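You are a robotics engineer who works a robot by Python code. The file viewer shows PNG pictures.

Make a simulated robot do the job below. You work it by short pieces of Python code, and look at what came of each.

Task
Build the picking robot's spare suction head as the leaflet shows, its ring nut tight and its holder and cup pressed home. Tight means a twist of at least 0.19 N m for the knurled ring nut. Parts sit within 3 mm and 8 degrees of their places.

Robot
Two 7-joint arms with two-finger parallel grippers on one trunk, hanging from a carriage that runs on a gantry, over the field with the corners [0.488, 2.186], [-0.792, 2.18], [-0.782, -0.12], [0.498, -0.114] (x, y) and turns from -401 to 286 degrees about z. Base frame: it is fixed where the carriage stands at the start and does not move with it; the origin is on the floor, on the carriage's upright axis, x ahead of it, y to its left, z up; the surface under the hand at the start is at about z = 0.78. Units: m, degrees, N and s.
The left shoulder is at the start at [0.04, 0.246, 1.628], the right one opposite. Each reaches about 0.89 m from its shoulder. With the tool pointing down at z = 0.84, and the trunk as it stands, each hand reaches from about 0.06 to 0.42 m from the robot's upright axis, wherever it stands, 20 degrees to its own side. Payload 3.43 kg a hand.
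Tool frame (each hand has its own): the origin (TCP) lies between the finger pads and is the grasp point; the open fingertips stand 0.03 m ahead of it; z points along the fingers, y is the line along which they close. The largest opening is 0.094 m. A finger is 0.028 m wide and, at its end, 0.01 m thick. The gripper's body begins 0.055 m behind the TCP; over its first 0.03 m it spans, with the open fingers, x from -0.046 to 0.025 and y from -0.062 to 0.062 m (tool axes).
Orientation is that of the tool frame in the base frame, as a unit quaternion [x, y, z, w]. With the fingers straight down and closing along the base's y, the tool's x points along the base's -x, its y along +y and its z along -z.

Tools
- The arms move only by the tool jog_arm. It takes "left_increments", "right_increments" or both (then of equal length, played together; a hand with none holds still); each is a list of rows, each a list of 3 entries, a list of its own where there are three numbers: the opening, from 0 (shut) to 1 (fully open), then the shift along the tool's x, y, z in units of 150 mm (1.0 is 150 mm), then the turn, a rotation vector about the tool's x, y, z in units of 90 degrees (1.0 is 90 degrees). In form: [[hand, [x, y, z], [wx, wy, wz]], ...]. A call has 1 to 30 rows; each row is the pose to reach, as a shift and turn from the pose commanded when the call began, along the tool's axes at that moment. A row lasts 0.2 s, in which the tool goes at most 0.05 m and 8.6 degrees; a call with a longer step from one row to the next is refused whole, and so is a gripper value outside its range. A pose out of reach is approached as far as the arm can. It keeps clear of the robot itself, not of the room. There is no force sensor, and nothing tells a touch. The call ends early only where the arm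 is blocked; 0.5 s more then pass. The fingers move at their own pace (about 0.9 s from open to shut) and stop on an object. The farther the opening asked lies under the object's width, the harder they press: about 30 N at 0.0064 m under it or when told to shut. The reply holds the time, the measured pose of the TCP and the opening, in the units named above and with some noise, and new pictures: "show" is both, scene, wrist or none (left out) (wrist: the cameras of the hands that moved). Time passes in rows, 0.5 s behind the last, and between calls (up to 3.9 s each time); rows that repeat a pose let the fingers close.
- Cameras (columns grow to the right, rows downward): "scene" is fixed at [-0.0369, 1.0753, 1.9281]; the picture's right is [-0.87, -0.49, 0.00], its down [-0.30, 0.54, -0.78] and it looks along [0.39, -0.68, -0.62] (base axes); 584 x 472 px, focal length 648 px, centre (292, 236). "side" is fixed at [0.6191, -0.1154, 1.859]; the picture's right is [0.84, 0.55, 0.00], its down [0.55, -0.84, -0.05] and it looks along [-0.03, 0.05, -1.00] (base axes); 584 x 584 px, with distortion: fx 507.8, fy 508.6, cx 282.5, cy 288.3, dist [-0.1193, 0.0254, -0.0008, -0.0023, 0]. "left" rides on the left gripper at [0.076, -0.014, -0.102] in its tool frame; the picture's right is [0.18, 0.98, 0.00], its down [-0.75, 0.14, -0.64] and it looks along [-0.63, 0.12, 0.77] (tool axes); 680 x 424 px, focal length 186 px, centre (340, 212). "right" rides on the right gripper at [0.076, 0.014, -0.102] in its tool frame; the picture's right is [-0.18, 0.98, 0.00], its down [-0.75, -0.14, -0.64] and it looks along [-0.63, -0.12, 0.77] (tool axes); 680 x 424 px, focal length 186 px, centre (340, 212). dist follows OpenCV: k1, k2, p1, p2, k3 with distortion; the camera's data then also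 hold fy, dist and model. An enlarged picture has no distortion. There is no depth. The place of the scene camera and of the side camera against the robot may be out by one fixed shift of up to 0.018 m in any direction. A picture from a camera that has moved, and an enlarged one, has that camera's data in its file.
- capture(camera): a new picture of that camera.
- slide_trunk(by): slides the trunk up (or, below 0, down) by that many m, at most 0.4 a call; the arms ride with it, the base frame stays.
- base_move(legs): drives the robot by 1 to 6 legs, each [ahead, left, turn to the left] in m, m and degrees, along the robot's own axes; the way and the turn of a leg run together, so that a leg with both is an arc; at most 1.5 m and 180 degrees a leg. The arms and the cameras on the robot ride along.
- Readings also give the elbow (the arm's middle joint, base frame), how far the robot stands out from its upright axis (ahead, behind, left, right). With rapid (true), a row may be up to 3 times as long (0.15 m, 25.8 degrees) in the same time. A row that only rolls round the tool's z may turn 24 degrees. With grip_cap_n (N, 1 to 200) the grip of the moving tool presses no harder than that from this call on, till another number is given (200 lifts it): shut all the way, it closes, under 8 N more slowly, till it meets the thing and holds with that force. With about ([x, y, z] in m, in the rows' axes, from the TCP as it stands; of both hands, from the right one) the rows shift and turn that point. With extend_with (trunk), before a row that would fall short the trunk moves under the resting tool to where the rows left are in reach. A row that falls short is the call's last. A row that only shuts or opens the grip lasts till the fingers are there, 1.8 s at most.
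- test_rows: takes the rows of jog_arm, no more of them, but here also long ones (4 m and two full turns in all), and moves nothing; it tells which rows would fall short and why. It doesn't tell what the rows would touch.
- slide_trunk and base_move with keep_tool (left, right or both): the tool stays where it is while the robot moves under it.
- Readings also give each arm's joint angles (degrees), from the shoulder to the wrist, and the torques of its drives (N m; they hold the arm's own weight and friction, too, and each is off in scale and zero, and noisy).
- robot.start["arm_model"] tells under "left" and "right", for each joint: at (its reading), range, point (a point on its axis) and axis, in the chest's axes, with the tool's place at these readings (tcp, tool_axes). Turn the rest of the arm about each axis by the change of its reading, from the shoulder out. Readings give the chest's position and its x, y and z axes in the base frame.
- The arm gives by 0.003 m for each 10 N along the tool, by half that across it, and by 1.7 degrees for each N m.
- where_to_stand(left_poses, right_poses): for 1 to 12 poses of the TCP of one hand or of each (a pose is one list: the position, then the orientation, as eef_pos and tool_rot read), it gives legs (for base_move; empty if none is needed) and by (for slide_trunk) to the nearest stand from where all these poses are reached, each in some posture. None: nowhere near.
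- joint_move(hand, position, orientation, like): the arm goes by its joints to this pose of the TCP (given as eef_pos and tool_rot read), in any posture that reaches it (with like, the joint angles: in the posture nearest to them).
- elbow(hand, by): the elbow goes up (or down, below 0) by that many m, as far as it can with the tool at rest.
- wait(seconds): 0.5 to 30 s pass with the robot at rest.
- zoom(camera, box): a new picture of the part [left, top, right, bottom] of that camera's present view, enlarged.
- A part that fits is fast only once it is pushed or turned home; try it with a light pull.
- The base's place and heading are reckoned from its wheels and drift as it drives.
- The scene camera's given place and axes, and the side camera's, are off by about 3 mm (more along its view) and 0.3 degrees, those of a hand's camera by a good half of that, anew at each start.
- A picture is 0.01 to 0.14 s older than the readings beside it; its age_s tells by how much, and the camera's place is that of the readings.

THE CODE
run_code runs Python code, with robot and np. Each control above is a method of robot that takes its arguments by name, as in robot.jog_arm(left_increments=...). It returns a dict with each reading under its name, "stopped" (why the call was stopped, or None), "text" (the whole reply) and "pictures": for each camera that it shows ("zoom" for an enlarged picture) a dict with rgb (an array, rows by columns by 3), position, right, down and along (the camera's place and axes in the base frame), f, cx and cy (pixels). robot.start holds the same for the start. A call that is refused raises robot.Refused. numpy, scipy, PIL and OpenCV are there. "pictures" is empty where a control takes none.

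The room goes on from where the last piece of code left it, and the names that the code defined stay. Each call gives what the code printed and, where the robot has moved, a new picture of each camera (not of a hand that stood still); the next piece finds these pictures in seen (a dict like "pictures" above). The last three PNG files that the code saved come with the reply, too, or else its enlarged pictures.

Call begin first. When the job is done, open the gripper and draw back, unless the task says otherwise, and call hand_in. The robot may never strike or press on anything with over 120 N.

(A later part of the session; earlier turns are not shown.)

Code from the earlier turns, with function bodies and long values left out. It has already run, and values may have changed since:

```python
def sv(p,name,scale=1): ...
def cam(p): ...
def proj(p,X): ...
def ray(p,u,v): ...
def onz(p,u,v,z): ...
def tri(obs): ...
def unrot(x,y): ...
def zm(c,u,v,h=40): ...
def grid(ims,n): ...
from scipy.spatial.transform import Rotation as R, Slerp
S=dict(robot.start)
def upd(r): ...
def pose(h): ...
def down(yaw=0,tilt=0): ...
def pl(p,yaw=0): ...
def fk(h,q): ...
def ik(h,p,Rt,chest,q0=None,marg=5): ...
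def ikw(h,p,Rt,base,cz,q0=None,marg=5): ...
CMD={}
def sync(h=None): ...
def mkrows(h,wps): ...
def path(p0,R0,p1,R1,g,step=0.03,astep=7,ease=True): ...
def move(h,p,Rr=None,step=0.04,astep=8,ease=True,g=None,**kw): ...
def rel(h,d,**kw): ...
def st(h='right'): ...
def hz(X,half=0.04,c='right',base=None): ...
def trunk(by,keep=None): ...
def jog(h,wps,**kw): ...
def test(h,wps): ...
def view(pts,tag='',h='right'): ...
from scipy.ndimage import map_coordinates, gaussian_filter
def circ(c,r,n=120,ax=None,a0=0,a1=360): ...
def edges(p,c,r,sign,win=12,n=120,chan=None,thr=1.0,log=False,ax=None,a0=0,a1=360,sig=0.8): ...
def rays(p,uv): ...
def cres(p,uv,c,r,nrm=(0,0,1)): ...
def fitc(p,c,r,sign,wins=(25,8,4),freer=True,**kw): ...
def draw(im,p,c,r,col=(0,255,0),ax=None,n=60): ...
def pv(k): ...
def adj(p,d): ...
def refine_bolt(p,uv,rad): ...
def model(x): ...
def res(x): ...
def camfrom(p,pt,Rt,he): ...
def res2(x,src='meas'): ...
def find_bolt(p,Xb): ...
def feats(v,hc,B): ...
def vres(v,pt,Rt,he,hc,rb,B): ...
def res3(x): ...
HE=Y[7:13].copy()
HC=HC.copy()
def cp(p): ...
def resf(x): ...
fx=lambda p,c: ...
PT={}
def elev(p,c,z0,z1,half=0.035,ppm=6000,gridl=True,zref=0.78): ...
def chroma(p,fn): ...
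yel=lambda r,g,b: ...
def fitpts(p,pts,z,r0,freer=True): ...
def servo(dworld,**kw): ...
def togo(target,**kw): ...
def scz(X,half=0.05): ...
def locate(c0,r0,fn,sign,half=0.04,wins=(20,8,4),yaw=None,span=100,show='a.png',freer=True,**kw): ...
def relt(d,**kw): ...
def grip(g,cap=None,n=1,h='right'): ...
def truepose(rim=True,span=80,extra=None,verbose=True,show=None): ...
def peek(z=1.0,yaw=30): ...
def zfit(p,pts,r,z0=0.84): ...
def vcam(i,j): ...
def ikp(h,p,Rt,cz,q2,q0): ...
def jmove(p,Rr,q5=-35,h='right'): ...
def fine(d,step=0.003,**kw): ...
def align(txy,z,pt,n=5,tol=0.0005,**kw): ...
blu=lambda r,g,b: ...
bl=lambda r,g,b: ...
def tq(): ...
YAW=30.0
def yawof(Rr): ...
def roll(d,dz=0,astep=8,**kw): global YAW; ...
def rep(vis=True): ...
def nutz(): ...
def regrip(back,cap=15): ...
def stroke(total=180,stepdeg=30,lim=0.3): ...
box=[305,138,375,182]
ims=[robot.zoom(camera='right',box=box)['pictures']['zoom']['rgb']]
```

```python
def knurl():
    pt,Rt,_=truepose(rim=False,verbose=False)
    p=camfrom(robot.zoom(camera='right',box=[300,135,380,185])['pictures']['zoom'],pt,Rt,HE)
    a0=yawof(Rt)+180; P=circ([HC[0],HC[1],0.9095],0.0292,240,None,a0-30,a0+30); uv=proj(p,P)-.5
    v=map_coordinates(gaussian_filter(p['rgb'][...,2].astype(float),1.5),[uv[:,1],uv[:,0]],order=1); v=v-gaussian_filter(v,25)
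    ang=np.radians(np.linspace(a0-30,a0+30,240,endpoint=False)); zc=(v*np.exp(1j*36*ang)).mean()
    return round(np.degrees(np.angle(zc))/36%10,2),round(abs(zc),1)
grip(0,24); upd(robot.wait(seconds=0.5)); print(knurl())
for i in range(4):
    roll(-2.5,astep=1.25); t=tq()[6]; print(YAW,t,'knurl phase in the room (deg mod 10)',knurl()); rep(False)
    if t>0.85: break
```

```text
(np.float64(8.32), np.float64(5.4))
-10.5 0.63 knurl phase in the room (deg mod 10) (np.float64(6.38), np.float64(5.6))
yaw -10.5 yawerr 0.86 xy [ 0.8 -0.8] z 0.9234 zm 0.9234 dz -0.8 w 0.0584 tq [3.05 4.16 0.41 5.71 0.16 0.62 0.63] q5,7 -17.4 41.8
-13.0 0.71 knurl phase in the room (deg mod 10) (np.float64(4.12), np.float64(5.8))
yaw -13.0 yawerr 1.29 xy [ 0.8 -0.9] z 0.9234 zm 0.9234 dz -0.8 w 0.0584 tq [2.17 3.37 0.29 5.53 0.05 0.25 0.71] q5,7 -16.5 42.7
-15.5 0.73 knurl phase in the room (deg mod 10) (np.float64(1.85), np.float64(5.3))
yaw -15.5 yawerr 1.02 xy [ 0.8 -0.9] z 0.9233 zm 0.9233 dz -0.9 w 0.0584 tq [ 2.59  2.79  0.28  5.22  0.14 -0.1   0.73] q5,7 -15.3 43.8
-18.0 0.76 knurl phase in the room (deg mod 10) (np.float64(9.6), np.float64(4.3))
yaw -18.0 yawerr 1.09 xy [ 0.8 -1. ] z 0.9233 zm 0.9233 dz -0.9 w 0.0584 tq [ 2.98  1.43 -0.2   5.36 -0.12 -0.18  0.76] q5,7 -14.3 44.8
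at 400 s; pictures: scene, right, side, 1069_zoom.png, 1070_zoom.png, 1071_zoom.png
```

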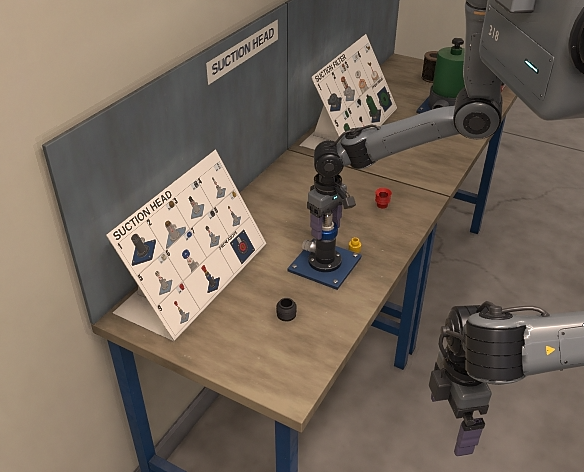

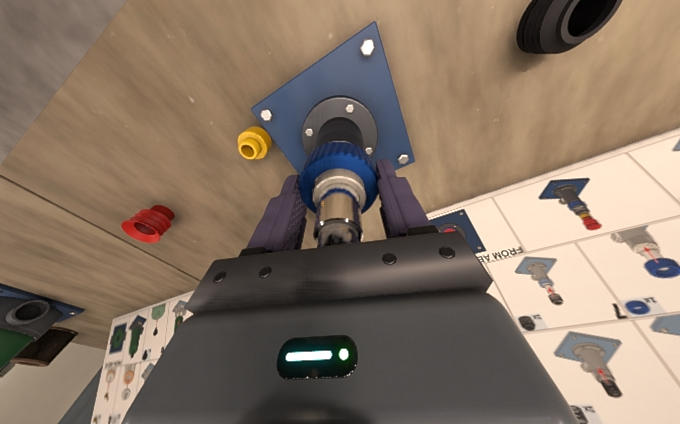

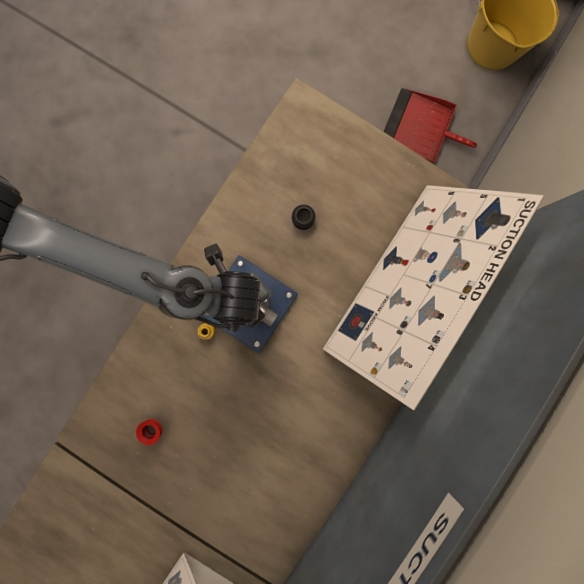

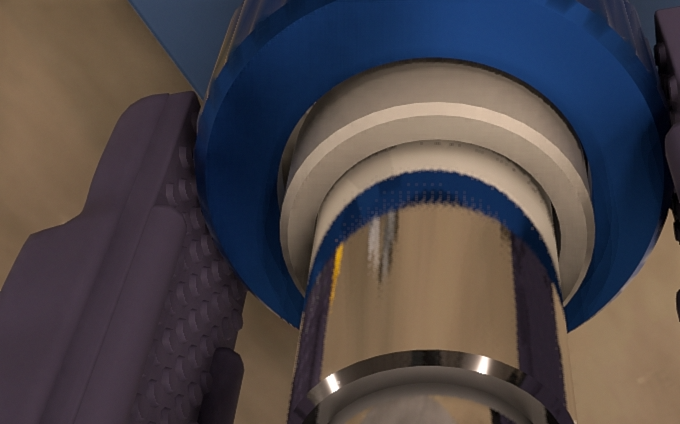

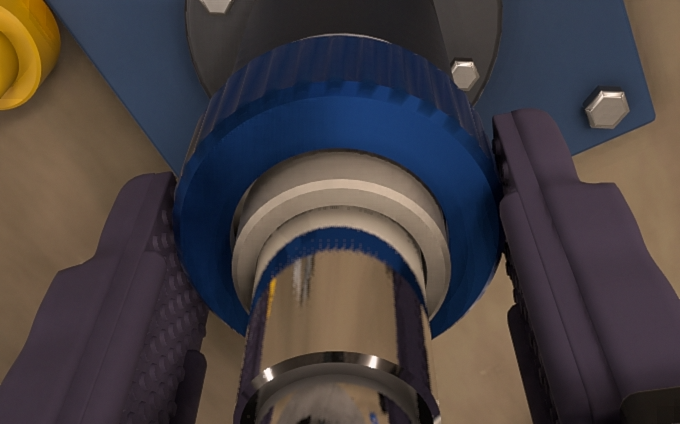

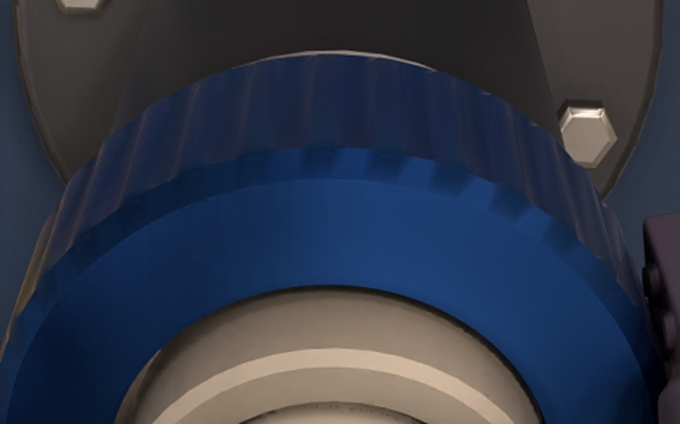

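```python
grip(0.78); upd(robot.wait(seconds=0.5)); print(knurl()); rep(False)
rel('right',[0,0,0.11],step=0.02); roll(30-YAW); upd(robot.wait(seconds=0.5)); st()
REF_nut=scz(HC+[0,0,0.03]); sv(elev(REF_nut,HC,0.86,0.99,0.04,8000),'b.png'); print(nutz())
pt,Rt,pz=truepose(rim=False); sv(pz,'a.png',1.5)
```

```text
(np.float64(9.05), np.float64(4.9))
yaw -18.0 yawerr -0.06 xy [1.5 0.8] z 0.9222 zm 0.9222 dz -2.0 w 0.0734 tq [2.56 5.66 0.65 5.9  0.   0.02 0.03] q5,7 -13.6 45.4
right p [ 0.5508 -0.1239  1.0315] err mm [ 1.92  0.43 -2.66] rot err [-0.02 -0.36 -0.09] w 0.0734 cz 1.6182 
   q [-14.4, -5.5, 36.5, 100.5, -41.8, -83.8, 15.0] tq [2.44, 4.59, 0.39, 6.49, 0.08, 0.02, 0.05]
(np.float64(83.9), np.float64(114.8))
bolts ['A', 'B', 'C', 'D'] rim 0 cost 1.6 true-meas [-0.5  0.5  1.2] [0.03 0.04 0.01] TCP-axis mm [  2.35   0.4  132.61] tilt [0.32 0.  ]
at 405 s; pictures: scene, right, side, b.png, a.png
```

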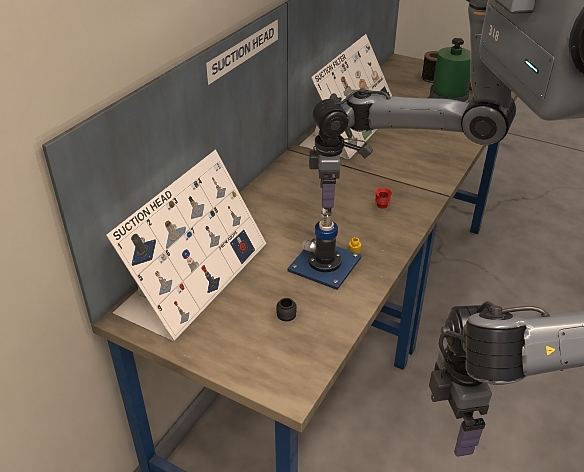

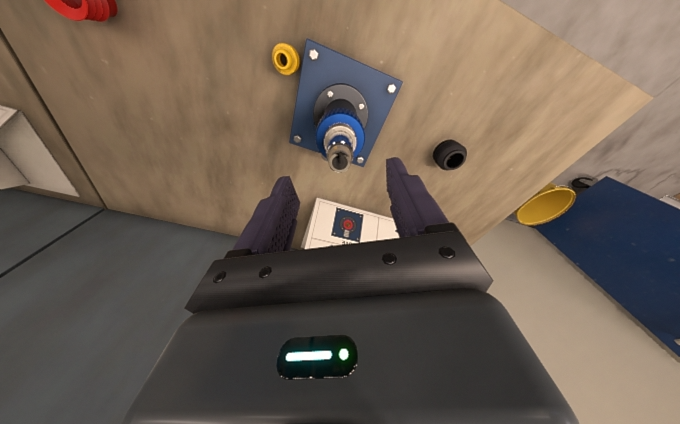

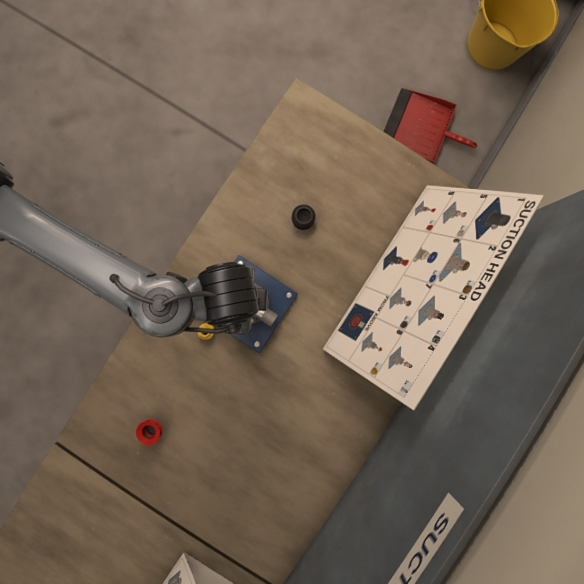

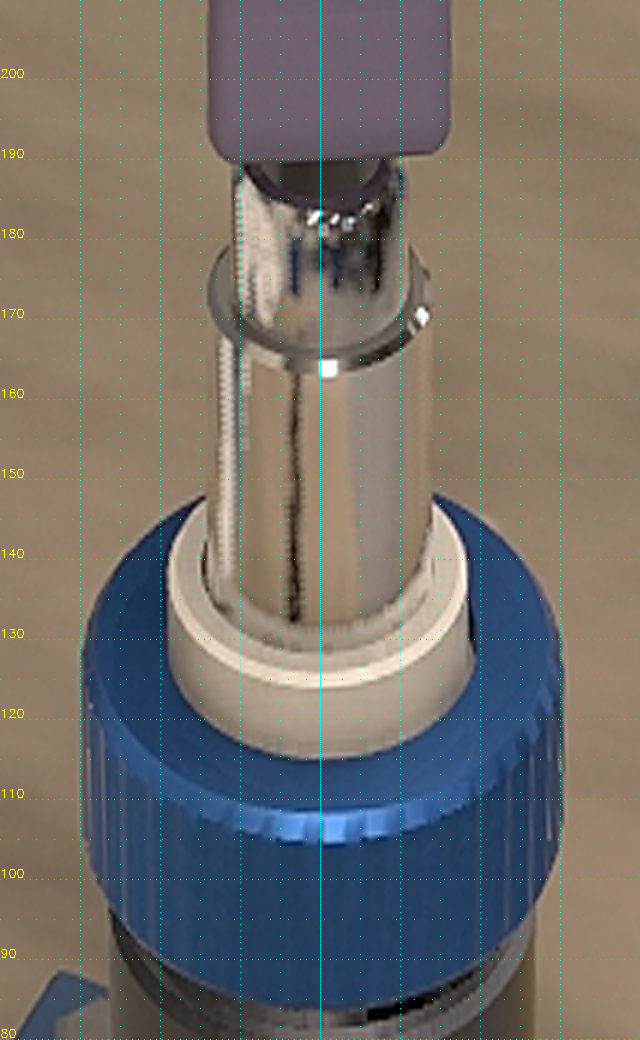

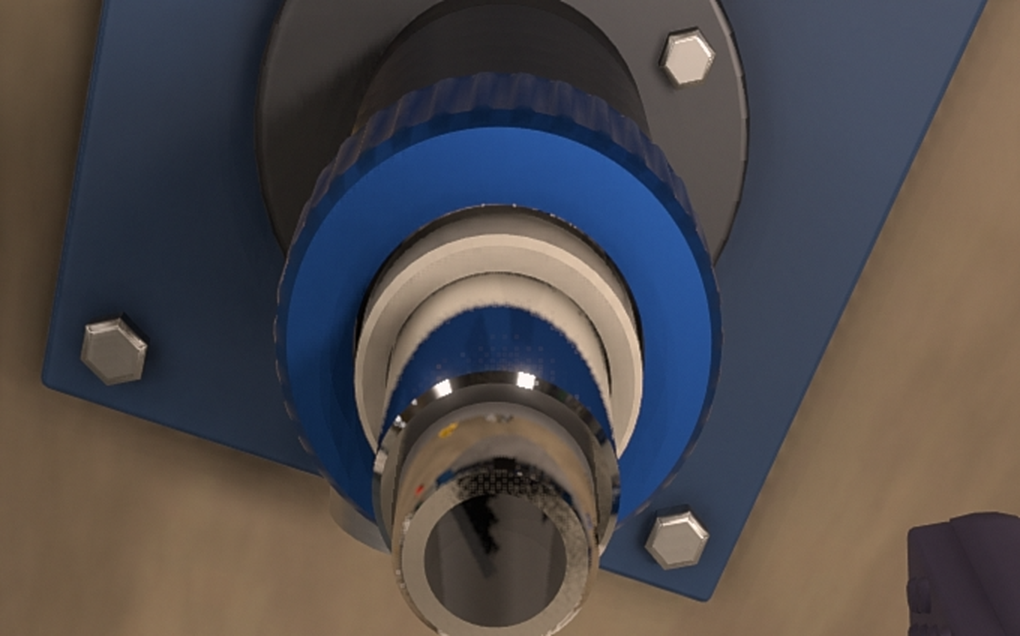

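```python
Bo=PT['boot'].copy()
CMD['right']=(pt.copy(),CMD['right'][1])
move('right',[Bo[0],Bo[1],1.02],down(40),g=0.8); trunk(-0.09)
print(test('right',[(0.8,np.r_[Bo[:2],0.82],down(40))]))
move('right',[Bo[0],Bo[1],0.875],step=0.02); upd(robot.wait(seconds=0.5)); st()
p=cp(hz(Bo-[0,0,0.01],0.04)); im=(255*(p['rgb']/255.)**0.6).astype(np.uint8); draw(im,p,Bo,0.0146); draw(im,p,Bo,0.0185); draw(im,p,Bo-[0,0,0.012],0.025,(255,0,0)); sv(im,'a.png',1.5)
```

```text
every row is in reach
right p [0.5426 0.0916 0.8745] err mm [-0.42 -1.68 -0.5 ] rot err [-0.25  0.03 -0.12] w 0.0755 cz 1.5273 
   q [2.4, 6.6, -6.9, 72.9, -23.7, -73.2, 29.6] tq [6.63, 1.19, 0.89, 6.27, 0.02, 0.0, 0.05]
at 411 s; pictures: scene, right, left, side, a.png
```

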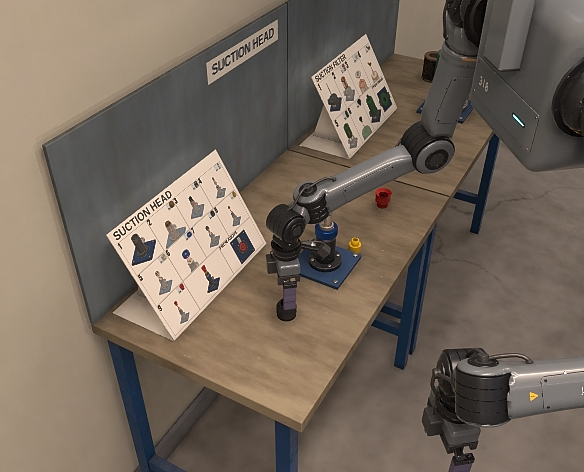

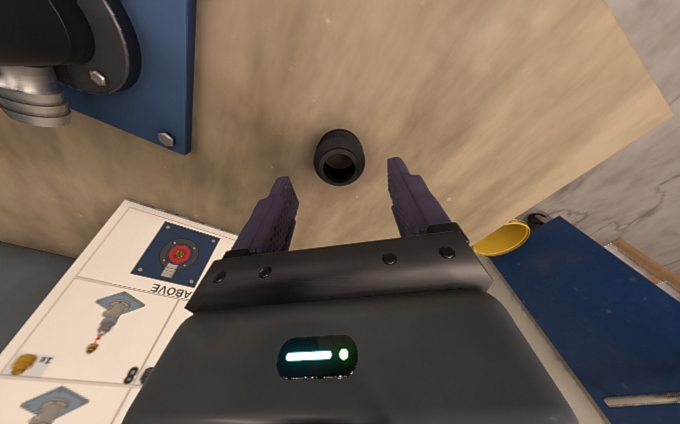

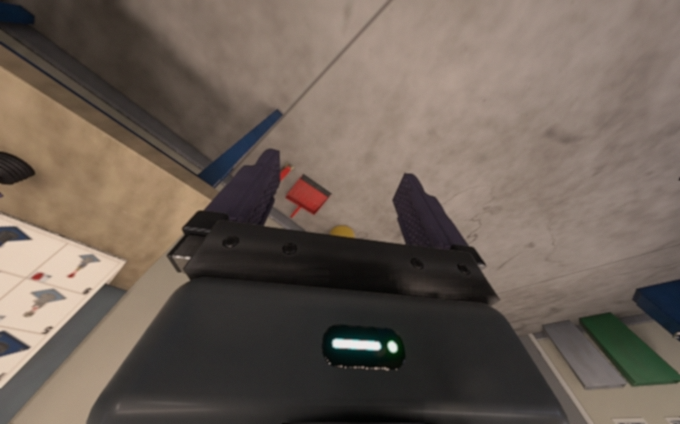

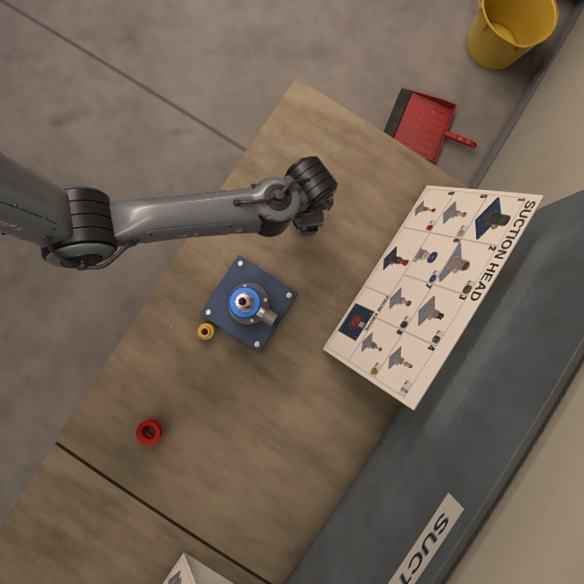

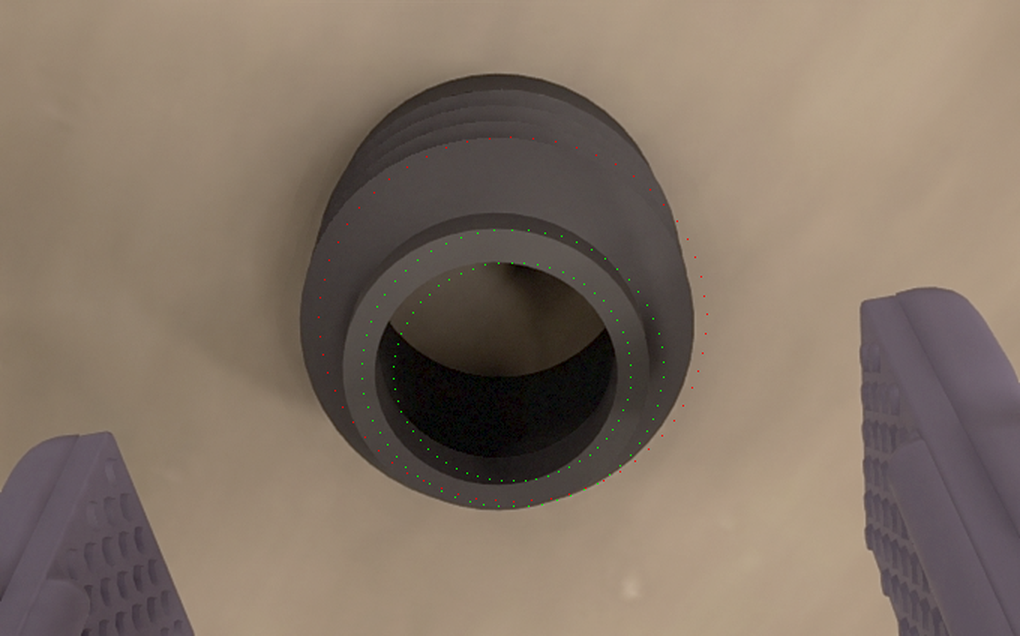

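```python
c,r=fitpts(p,np.array([(376,372),(617,372),(497,263),(497,485)])/1.5,0.819,0.0146); print(c,r); Bo=c.copy()
togo([c[0],c[1],0.852],step=0.012); upd(robot.wait(seconds=0.5))
c,r,f,p=locate(Bo,0.0147,None,1,span=110,wins=(20,8,4),log=True,show=None)
assert f>0.7 and np.linalg.norm(c-Bo)<0.004
togo([c[0],c[1],0.823],step=0.008); upd(robot.wait(seconds=0.5)); st()
c,r,f,p=locate(c,0.0147,None,1,span=110,wins=(25,8,4),log=True,half=0.045)
```

```text
[0.5437976  0.09145736 0.819     ] 0.014746508148565467
centre [0.5459 0.0921 0.819 ] r 0.01488 inl 1.0 120 in tool mm [-0.83 -0.62 32.  ]
right p [0.5458 0.0922 0.8231] err mm [ 0.56 -0.85 -1.4 ] rot err [-0.25  0.03 -0.12] w 0.0755 cz 1.5273 
   q [7.1, 7.3, -11.6, 59.0, -18.9, -63.4, 27.9] tq [7.22, 1.48, 0.88, 5.77, 0.01, 0.01, 0.03]
centre [0.5474 0.0914 0.819 ] r 0.01636 inl 0.72 54 in tool mm [-0.76 -1.67  4.1 ]
at 415 s; pictures: scene, right, side, a.png
```

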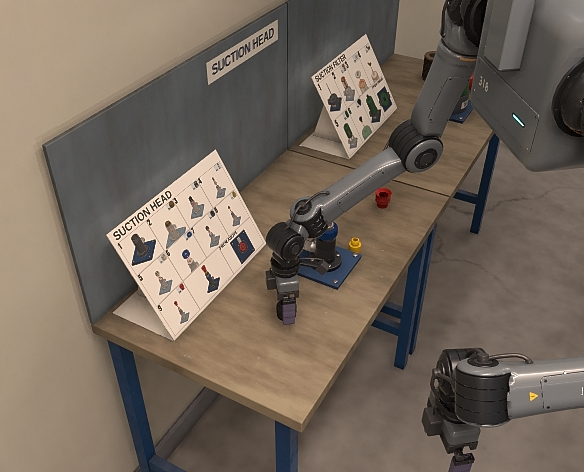

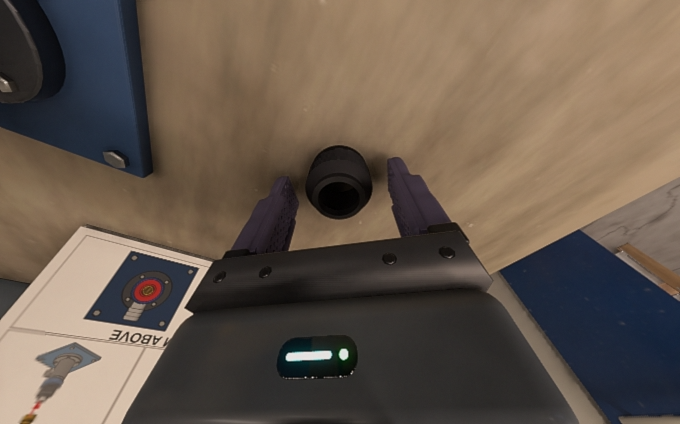

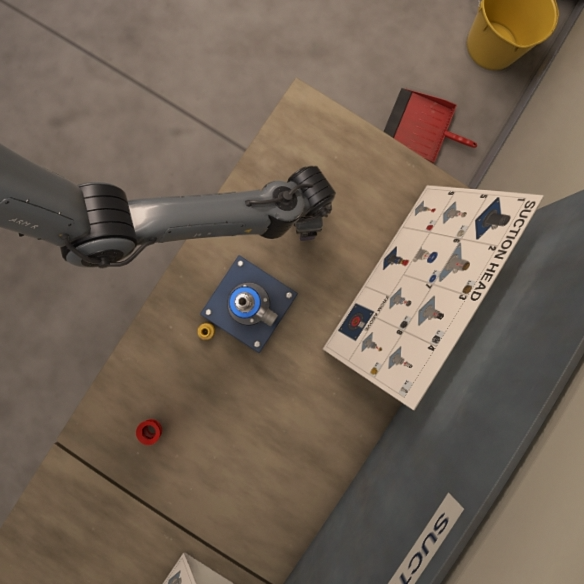

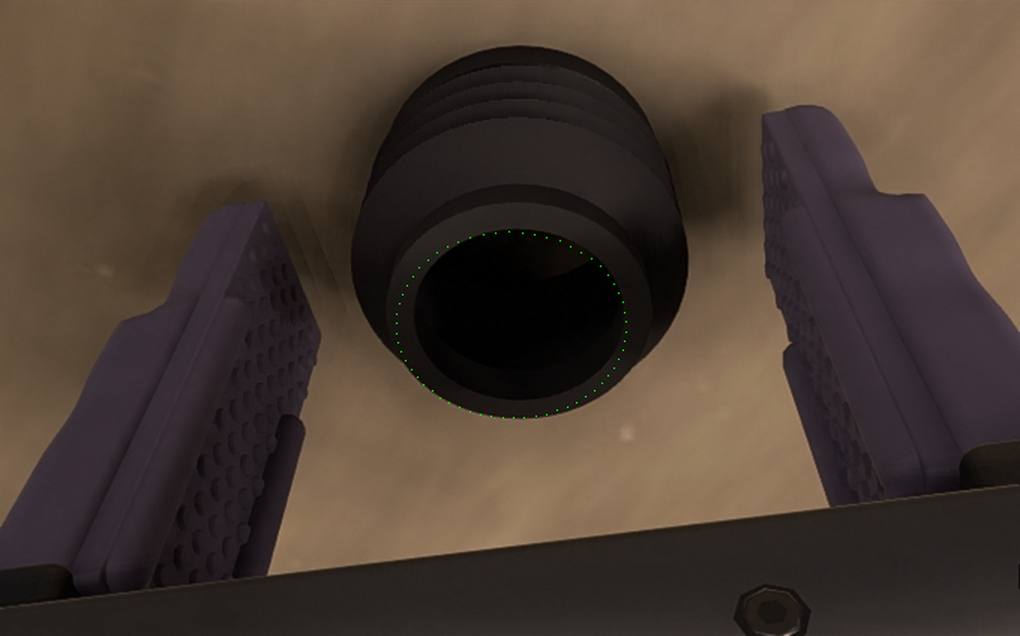

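```python
c,r=fitpts(p,np.array([(414,314),(624,314),(519,229),(519,399)])/1.5,0.819,0.0146); pt,Rt=pose('right'); print(Rt.inv().apply(c-pt)*1000,r)
print(grip(0,12)); upd(robot.wait(seconds=0.7)); st()
assert 0.043<S['right_grip_width']<0.052
rel('right',[0,0,0.015],step=0.008); rel('right',[0,0,0.06],step=0.02); trunk(0.09); 
move('right',[Bo[0],Bo[1],1.04],step=0.03); move('right',[HC[0],HC[1],1.04],down(30),step=0.03); st()
togo([HC[0],HC[1],1.024],step=0.008); upd(robot.wait(seconds=0.5)); st()
pt,Rt=pose('right'); c,r,f,p=locate(pt+Rt.apply([0.0005,0,0.004]),0.0148,None,1,span=110,wins=(10,6,4),log=True,half=0.045)
pt,Rt,pz=truepose(rim=False)
sv(elev(scz(HC+[0,0,0.07]),HC,0.90,1.04,0.04,8000),'b.png')
```

```text
[ 1.20294105 -0.21911577  4.10461835] 0.014724093655344932
0.048
right p [0.5458 0.0921 0.823 ] err mm [ 0.56 -0.95 -1.5 ] rot err [-0.25  0.03 -0.12] w 0.048 cz 1.5273 
   q [7.1, 7.3, -11.6, 59.0, -18.9, -63.4, 27.9] tq [7.36, 1.42, 0.83, 5.7, 0.0, 0.02, 0.03]
right p [ 0.5473 -0.1254  1.0395] err mm [-0.63 -1.62 -0.5 ] rot err [-0.28  0.16  0.13] w 0.048 cz 1.6169 
   q [-14.2, -7.1, 37.6, 102.3, -40.8, -85.8, 12.6] tq [2.06, 4.4, 0.0, 6.63, 0.0, 0.02, 0.04]
right p [ 0.549  -0.1256  1.0243] err mm [ 0.45 -3.44 -0.2 ] rot err [-0.47 -0.01  0.02] w 0.048 cz 1.6169 
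   q [-15.0, -4.6, 35.0, 99.4, -39.1, -83.0, 13.8] tq [2.22, 5.1, 0.45, 6.52, -0.02, -0.05, 0.0]
centre [ 0.5482 -0.1264  1.0203] r 0.01479 inl 0.95 106 in tool mm [ 1.05 -0.26  4.  ]
bolts ['A', 'B', 'D'] rim 0 cost 1.5 true-meas [-0.4  1.3  0.2] [ 0.07  0.04 -0.02] TCP-axis mm [  0.69  -0.55 124.43] tilt [-0.03 -0.4 ]
at 426 s; pictures: scene, right, left, side, a.png, b.png
```

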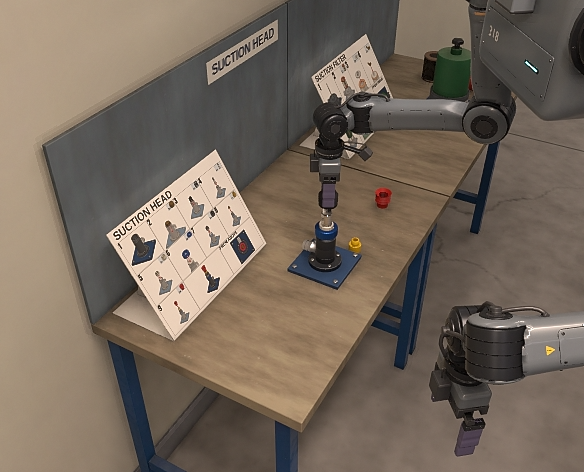

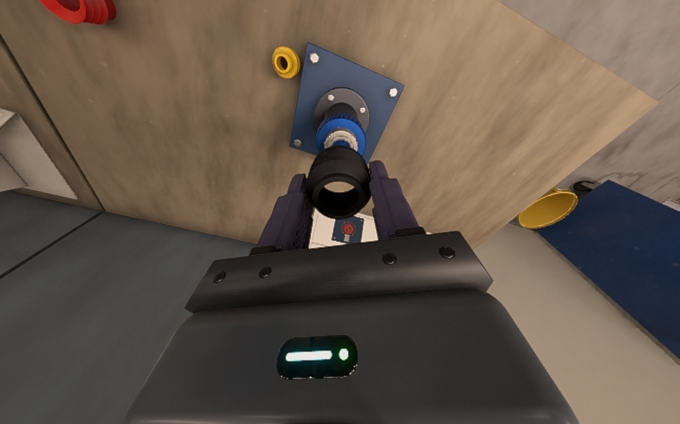

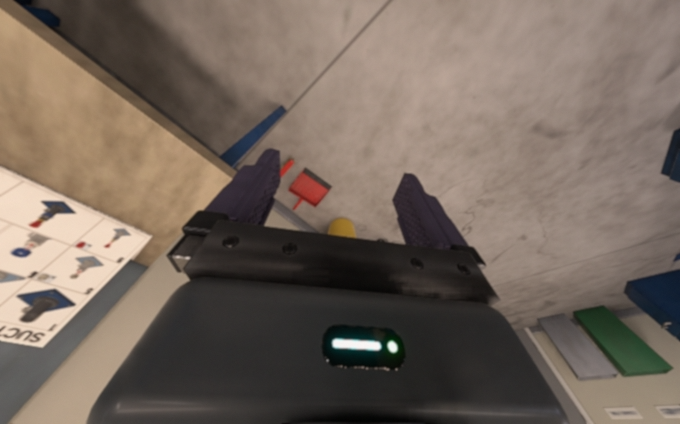

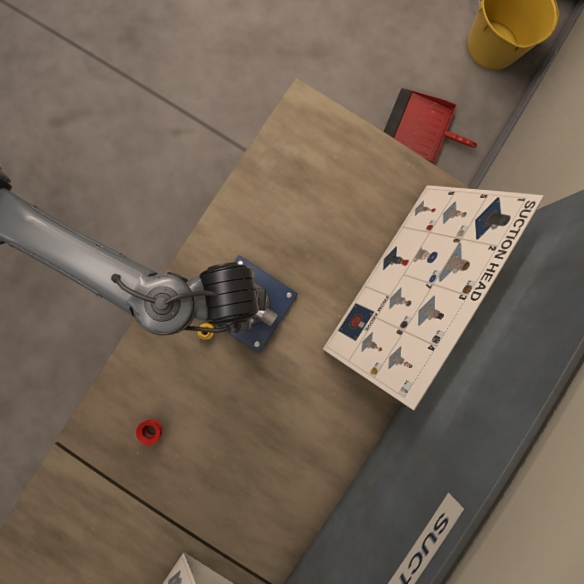

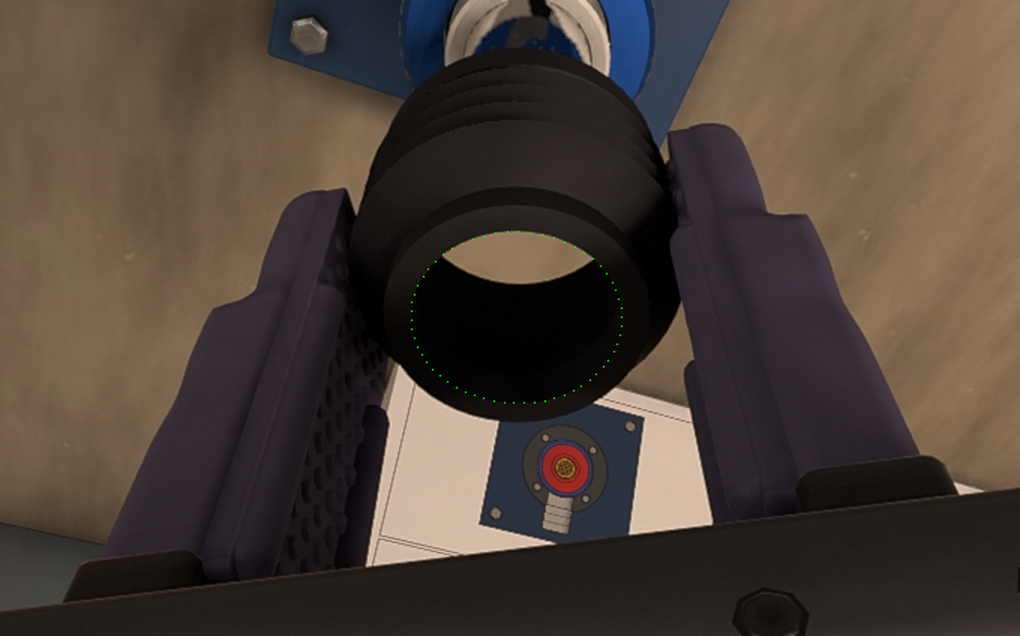

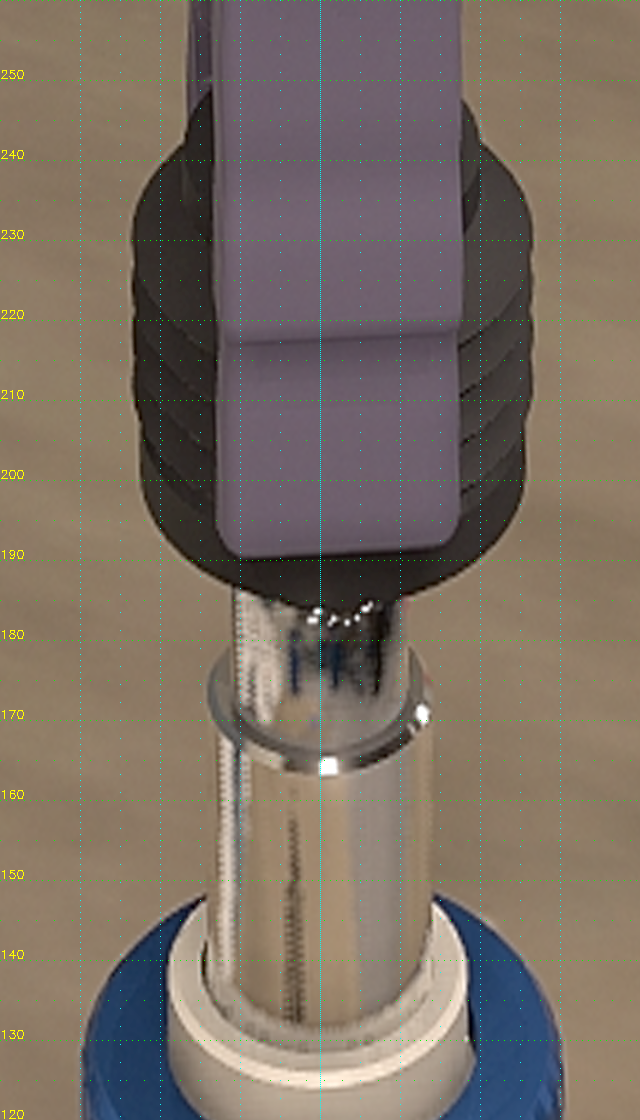

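```python
CMD['right']=(CMD['right'][0],R.from_rotvec(np.radians([-0.3,0,0]))*CMD['right'][1]); move('right',CMD['right'][0],down(30))
tg=HC[:2]+[0.0015,0.0011]
pt,Rt,pz=fine(np.r_[tg-pt[:2],0.99-pt[2]],step=0.012,rim=False)
pt,Rt,pz=align([0.0015,0.0011],0.968,pt,rim=False,n=4,step=0.008); st()
p=camfrom(hz([HC[0],HC[1],0.96],0.035),pt,Rt,HE); im=(255*(p['rgb']/255.)**0.6).astype(np.uint8); draw(im,p,[HC[0],HC[1],0.9703],0.0075); sv(im,'a.png',1.5)
sv(elev(scz(HC+[0,0,0.04]),HC,0.88,1.0,0.04,8000),'b.png')
```

```text
bolts ['A', 'B', 'D'] rim 0 cost 0.8 true-meas [-0.1 -0.8  0.4] [-0.03  0.01  0.02] TCP-axis mm [ 1.26  1.4  90.82] tilt [0.15 0.25]
   true-cmd [-0.17 -1.87  0.86]
bolts ['A', 'B', 'D'] rim 0 cost 2.2 true-meas [-0.7 -1.1 -0.9] [-0.03  0.04  0.04] TCP-axis mm [ 2.05  1.44 67.22] tilt [0.12 0.25]
   true-cmd [ 0.42 -1.59  0.13]
bolts ['A', 'B', 'D'] rim 0 cost 0.6 true-meas [-0.4  0.3 -0.4] [ 0.03  0.04 -0.  ] TCP-axis mm [ 1.03  0.74 68.03] tilt [0.13 0.31]
   true-cmd [-0.16 -2.02  0.21]
bolts ['A', 'B', 'D'] rim 0 cost 1.1 true-meas [-1.  -0.1  0.4] [0.01 0.06 0.01] TCP-axis mm [ 2.15  1.34 67.61] tilt [0.1  0.29]
   true-cmd [ 0.58 -1.71 -0.13]
bolts ['A', 'B', 'D'] rim 0 cost 1.3 true-meas [-1.1 -0.1  0.4] [0.01 0.06 0.02] TCP-axis mm [ 1.98  1.32 67.53] tilt [0.1  0.29]
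   true-cmd [ 0.93 -1.53 -0.54]
right p [ 0.551  -0.1224  0.9672] err mm [ 2.02 -1.48 -0.93] rot err [ 0.28 -0.16  0.02] w 0.048 cz 1.6174 
   q [-16.1, 3.1, 26.3, 88.0, -33.3, -71.7, 17.2] tq [2.27, 6.73, 1.15, 6.09, 0.01, 0.0, 0.02]
at 433 s; pictures: scene, right, side, a.png, b.png
```

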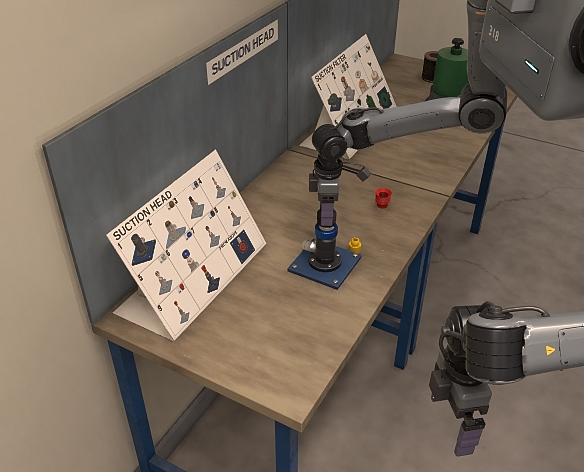

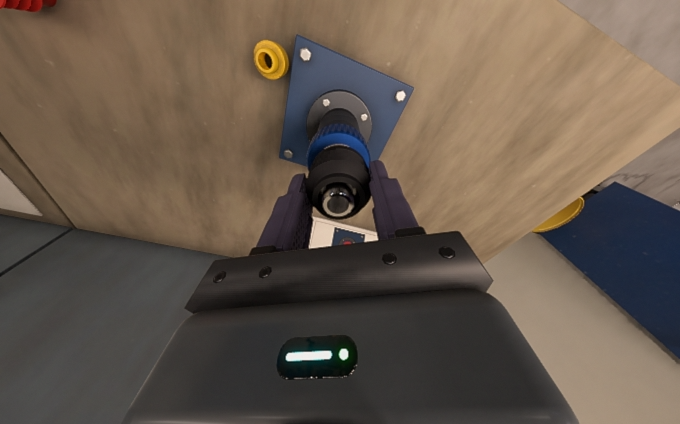

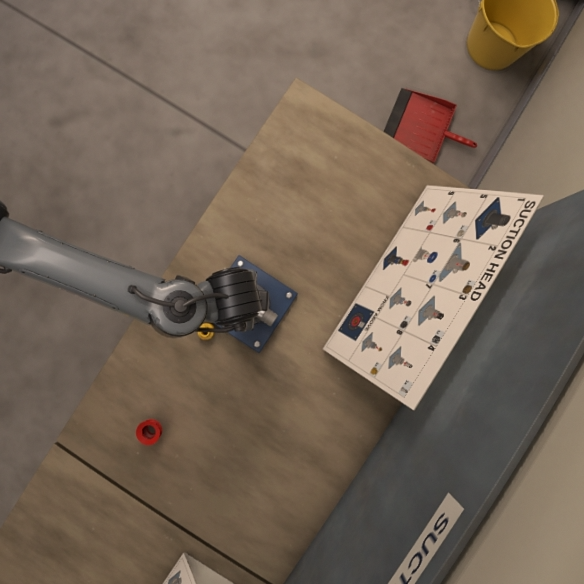

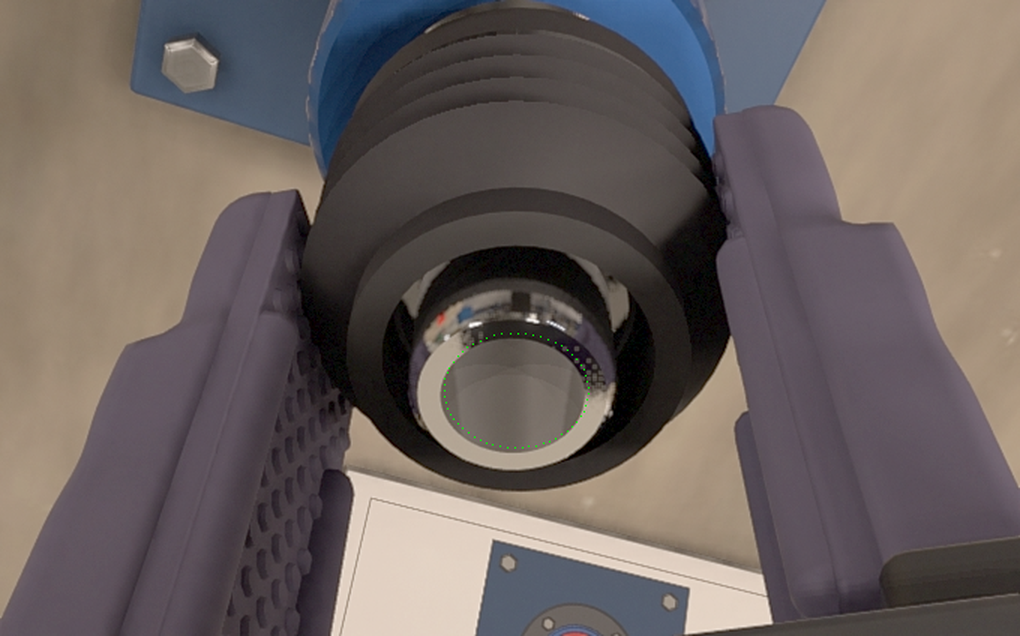

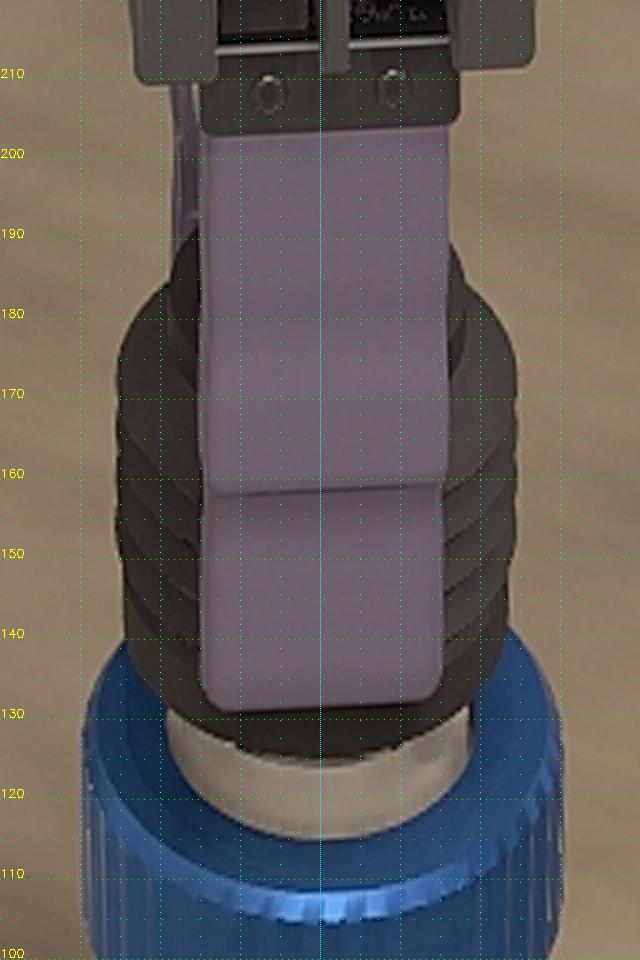

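```python
def descend(steps,lim=0.0017,xy=None):
    global pt,Rt,pz
    d0=pt[2]-CMD['right'][0][2]
    for i,s_ in enumerate(steps):
        e=np.zeros(2) if xy is None else 0.5*(HC[:2]+xy-pt[:2])
        rel('right',np.r_[e,-s_],step=0.002); upd(robot.wait(seconds=0.5)); pt,Rt,pz=truepose(rim=False,verbose=False)
        dz=pt[2]-CMD['right'][0][2]-d0; print(((pt-HC)[:2]*1000).round(1),round(pt[2],4),'lag',round(dz*1000,1),tq(),S['right_grip_width'])
        if dz>lim: return True
    return False
descend([0.004,0.004,0.004,0.002,0.002,0.002],xy=np.array([0.0016,0.001]))
sv(elev(scz(HC+[0,0,0.04]),HC,0.88,1.0,0.04,8000),'b.png'); sv(hz([HC[0],HC[1],0.945],0.04),'a.png',1.5)
```

```text
[0.3 2. ] 0.9642 lag 0.7 [2.38 6.37 1.07 6.2  0.   0.01 0.03] 0.048
[1.8 1.1] 0.96 lag 0.4 [2.37 6.75 1.17 6.26 0.03 0.01 0.03] 0.048
[1.2 0.3] 0.9554 lag -0.2 [ 1.16  6.69  1.29  5.53 -0.13 -0.52  0.04] 0.048
[1.1 0.2] 0.9544 lag 0.8 [2.09 6.4  1.32 5.51 0.   0.02 0.01] 0.048
[1.3 0.5] 0.9542 lag 2.6 [ 2.28  6.61  1.24  5.2   0.19  0.83 -0.06] 0.048
at 440 s; pictures: scene, right, side, b.png, a.png
```

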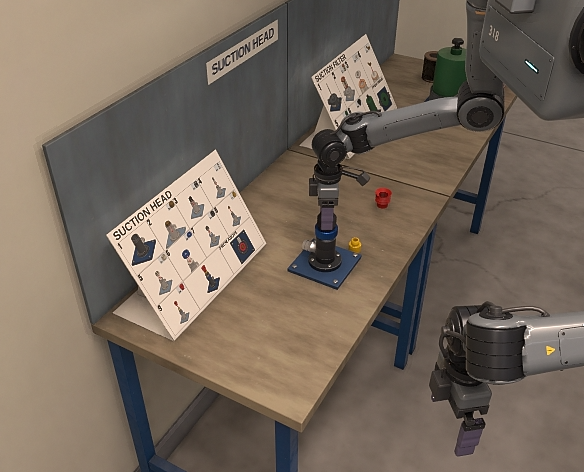

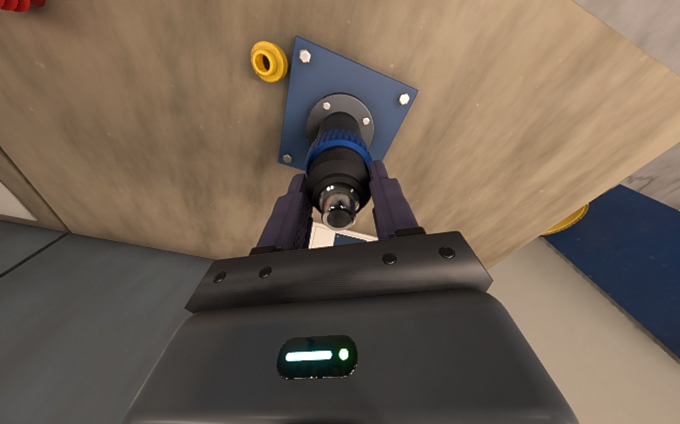

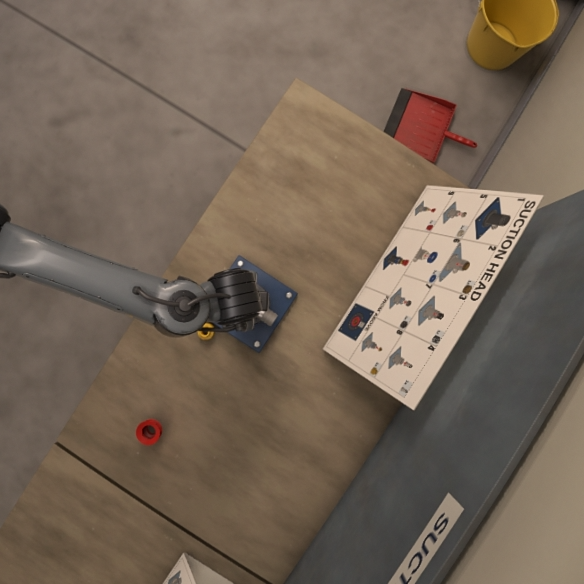

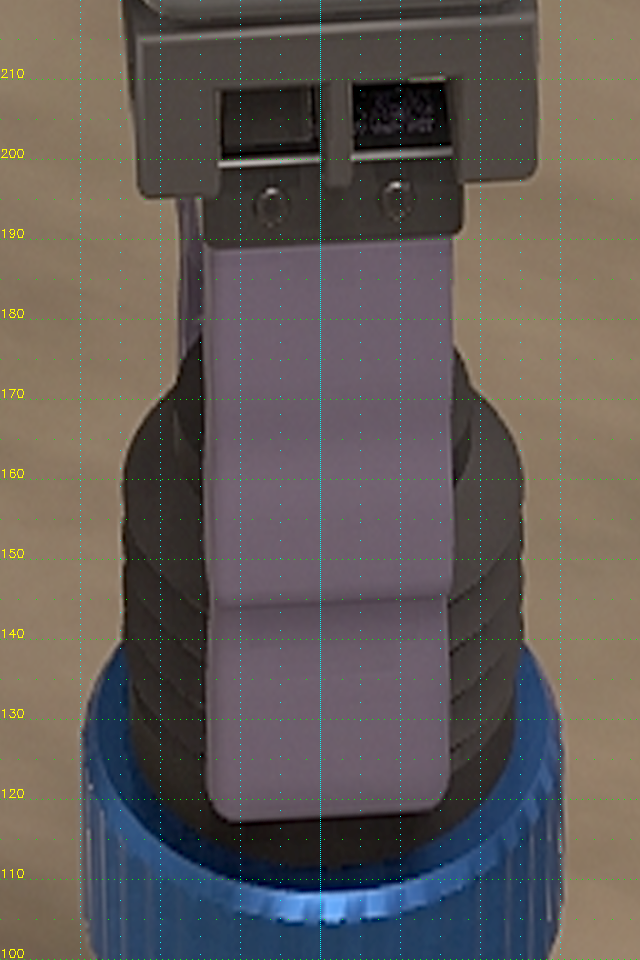

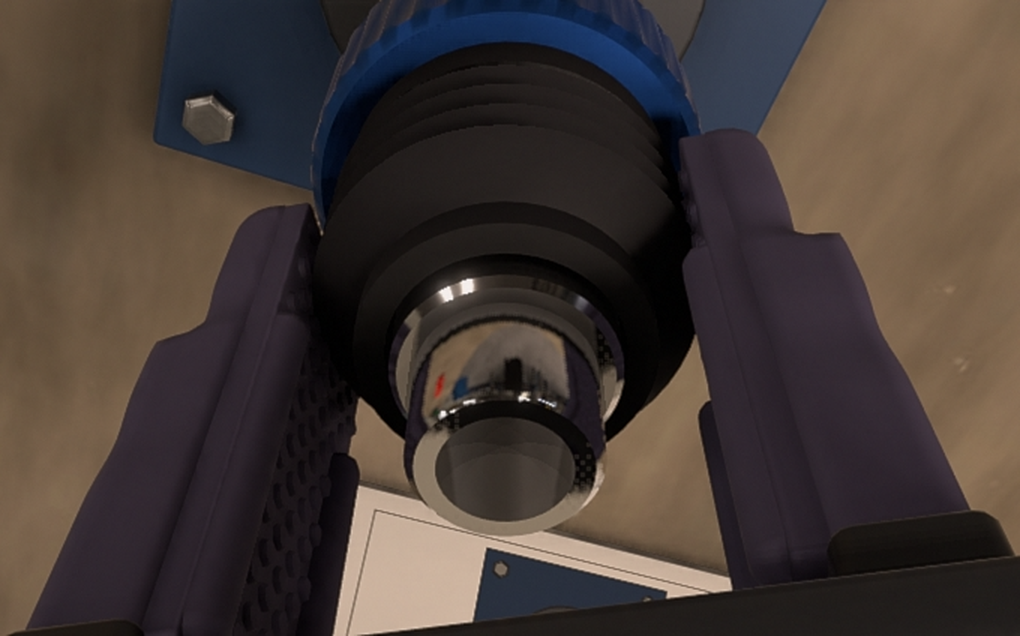

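```python
rel('right',[0,0,0.002]); grip(0.68); upd(robot.wait(seconds=0.5))
rel('right',[0,0,0.09],step=0.02); upd(robot.wait(seconds=0.5))
pt,Rt,pz=truepose(rim=False); CMD['right']=(pt.copy(),CMD['right'][1])
Ho=PT['holder'].copy()
move('right',[Ho[0],Ho[1],1.03],down(60),g=0.5)
REF_boot=scz(HC+[0,0,0.04]); sv(elev(REF_boot,HC,0.88,1.0,0.04,8000),'b.png')
print(test('right',[(0.5,np.r_[Ho[:2],0.83],down(60))]))
move('right',[Ho[0],Ho[1],0.875],step=0.02); upd(robot.wait(seconds=0.5)); st()
p=cp(hz(Ho-[0,0,0.01],0.035)); im=p['rgb'].copy(); draw(im,p,Ho,0.0073); draw(im,p,Ho-[0,0,0.016],0.017,(255,0,0)); sv(im,'a.png',1.5)
```

```text
bolts ['A', 'B', 'D'] rim 0 cost 0.9 true-meas [0.8 0.4 0.4] [ 0.02 -0.05  0.01] TCP-axis mm [  1.21   1.26 145.24] tilt [0.16 0.05]
every row is in reach
right p [ 0.5072 -0.2214  0.8754] err mm [ 2.15 -0.43  0.4 ] rot err [ 0.16 -0.04  0.  ] w 0.0471 cz 1.6175 
   q [-20.8, 9.3, 25.8, 69.5, -27.6, -50.6, -19.9] tq [-0.18, 8.81, 1.94, 4.91, 0.01, 0.01, 0.07]
at 449 s; pictures: scene, right, side, b.png, a.png
```

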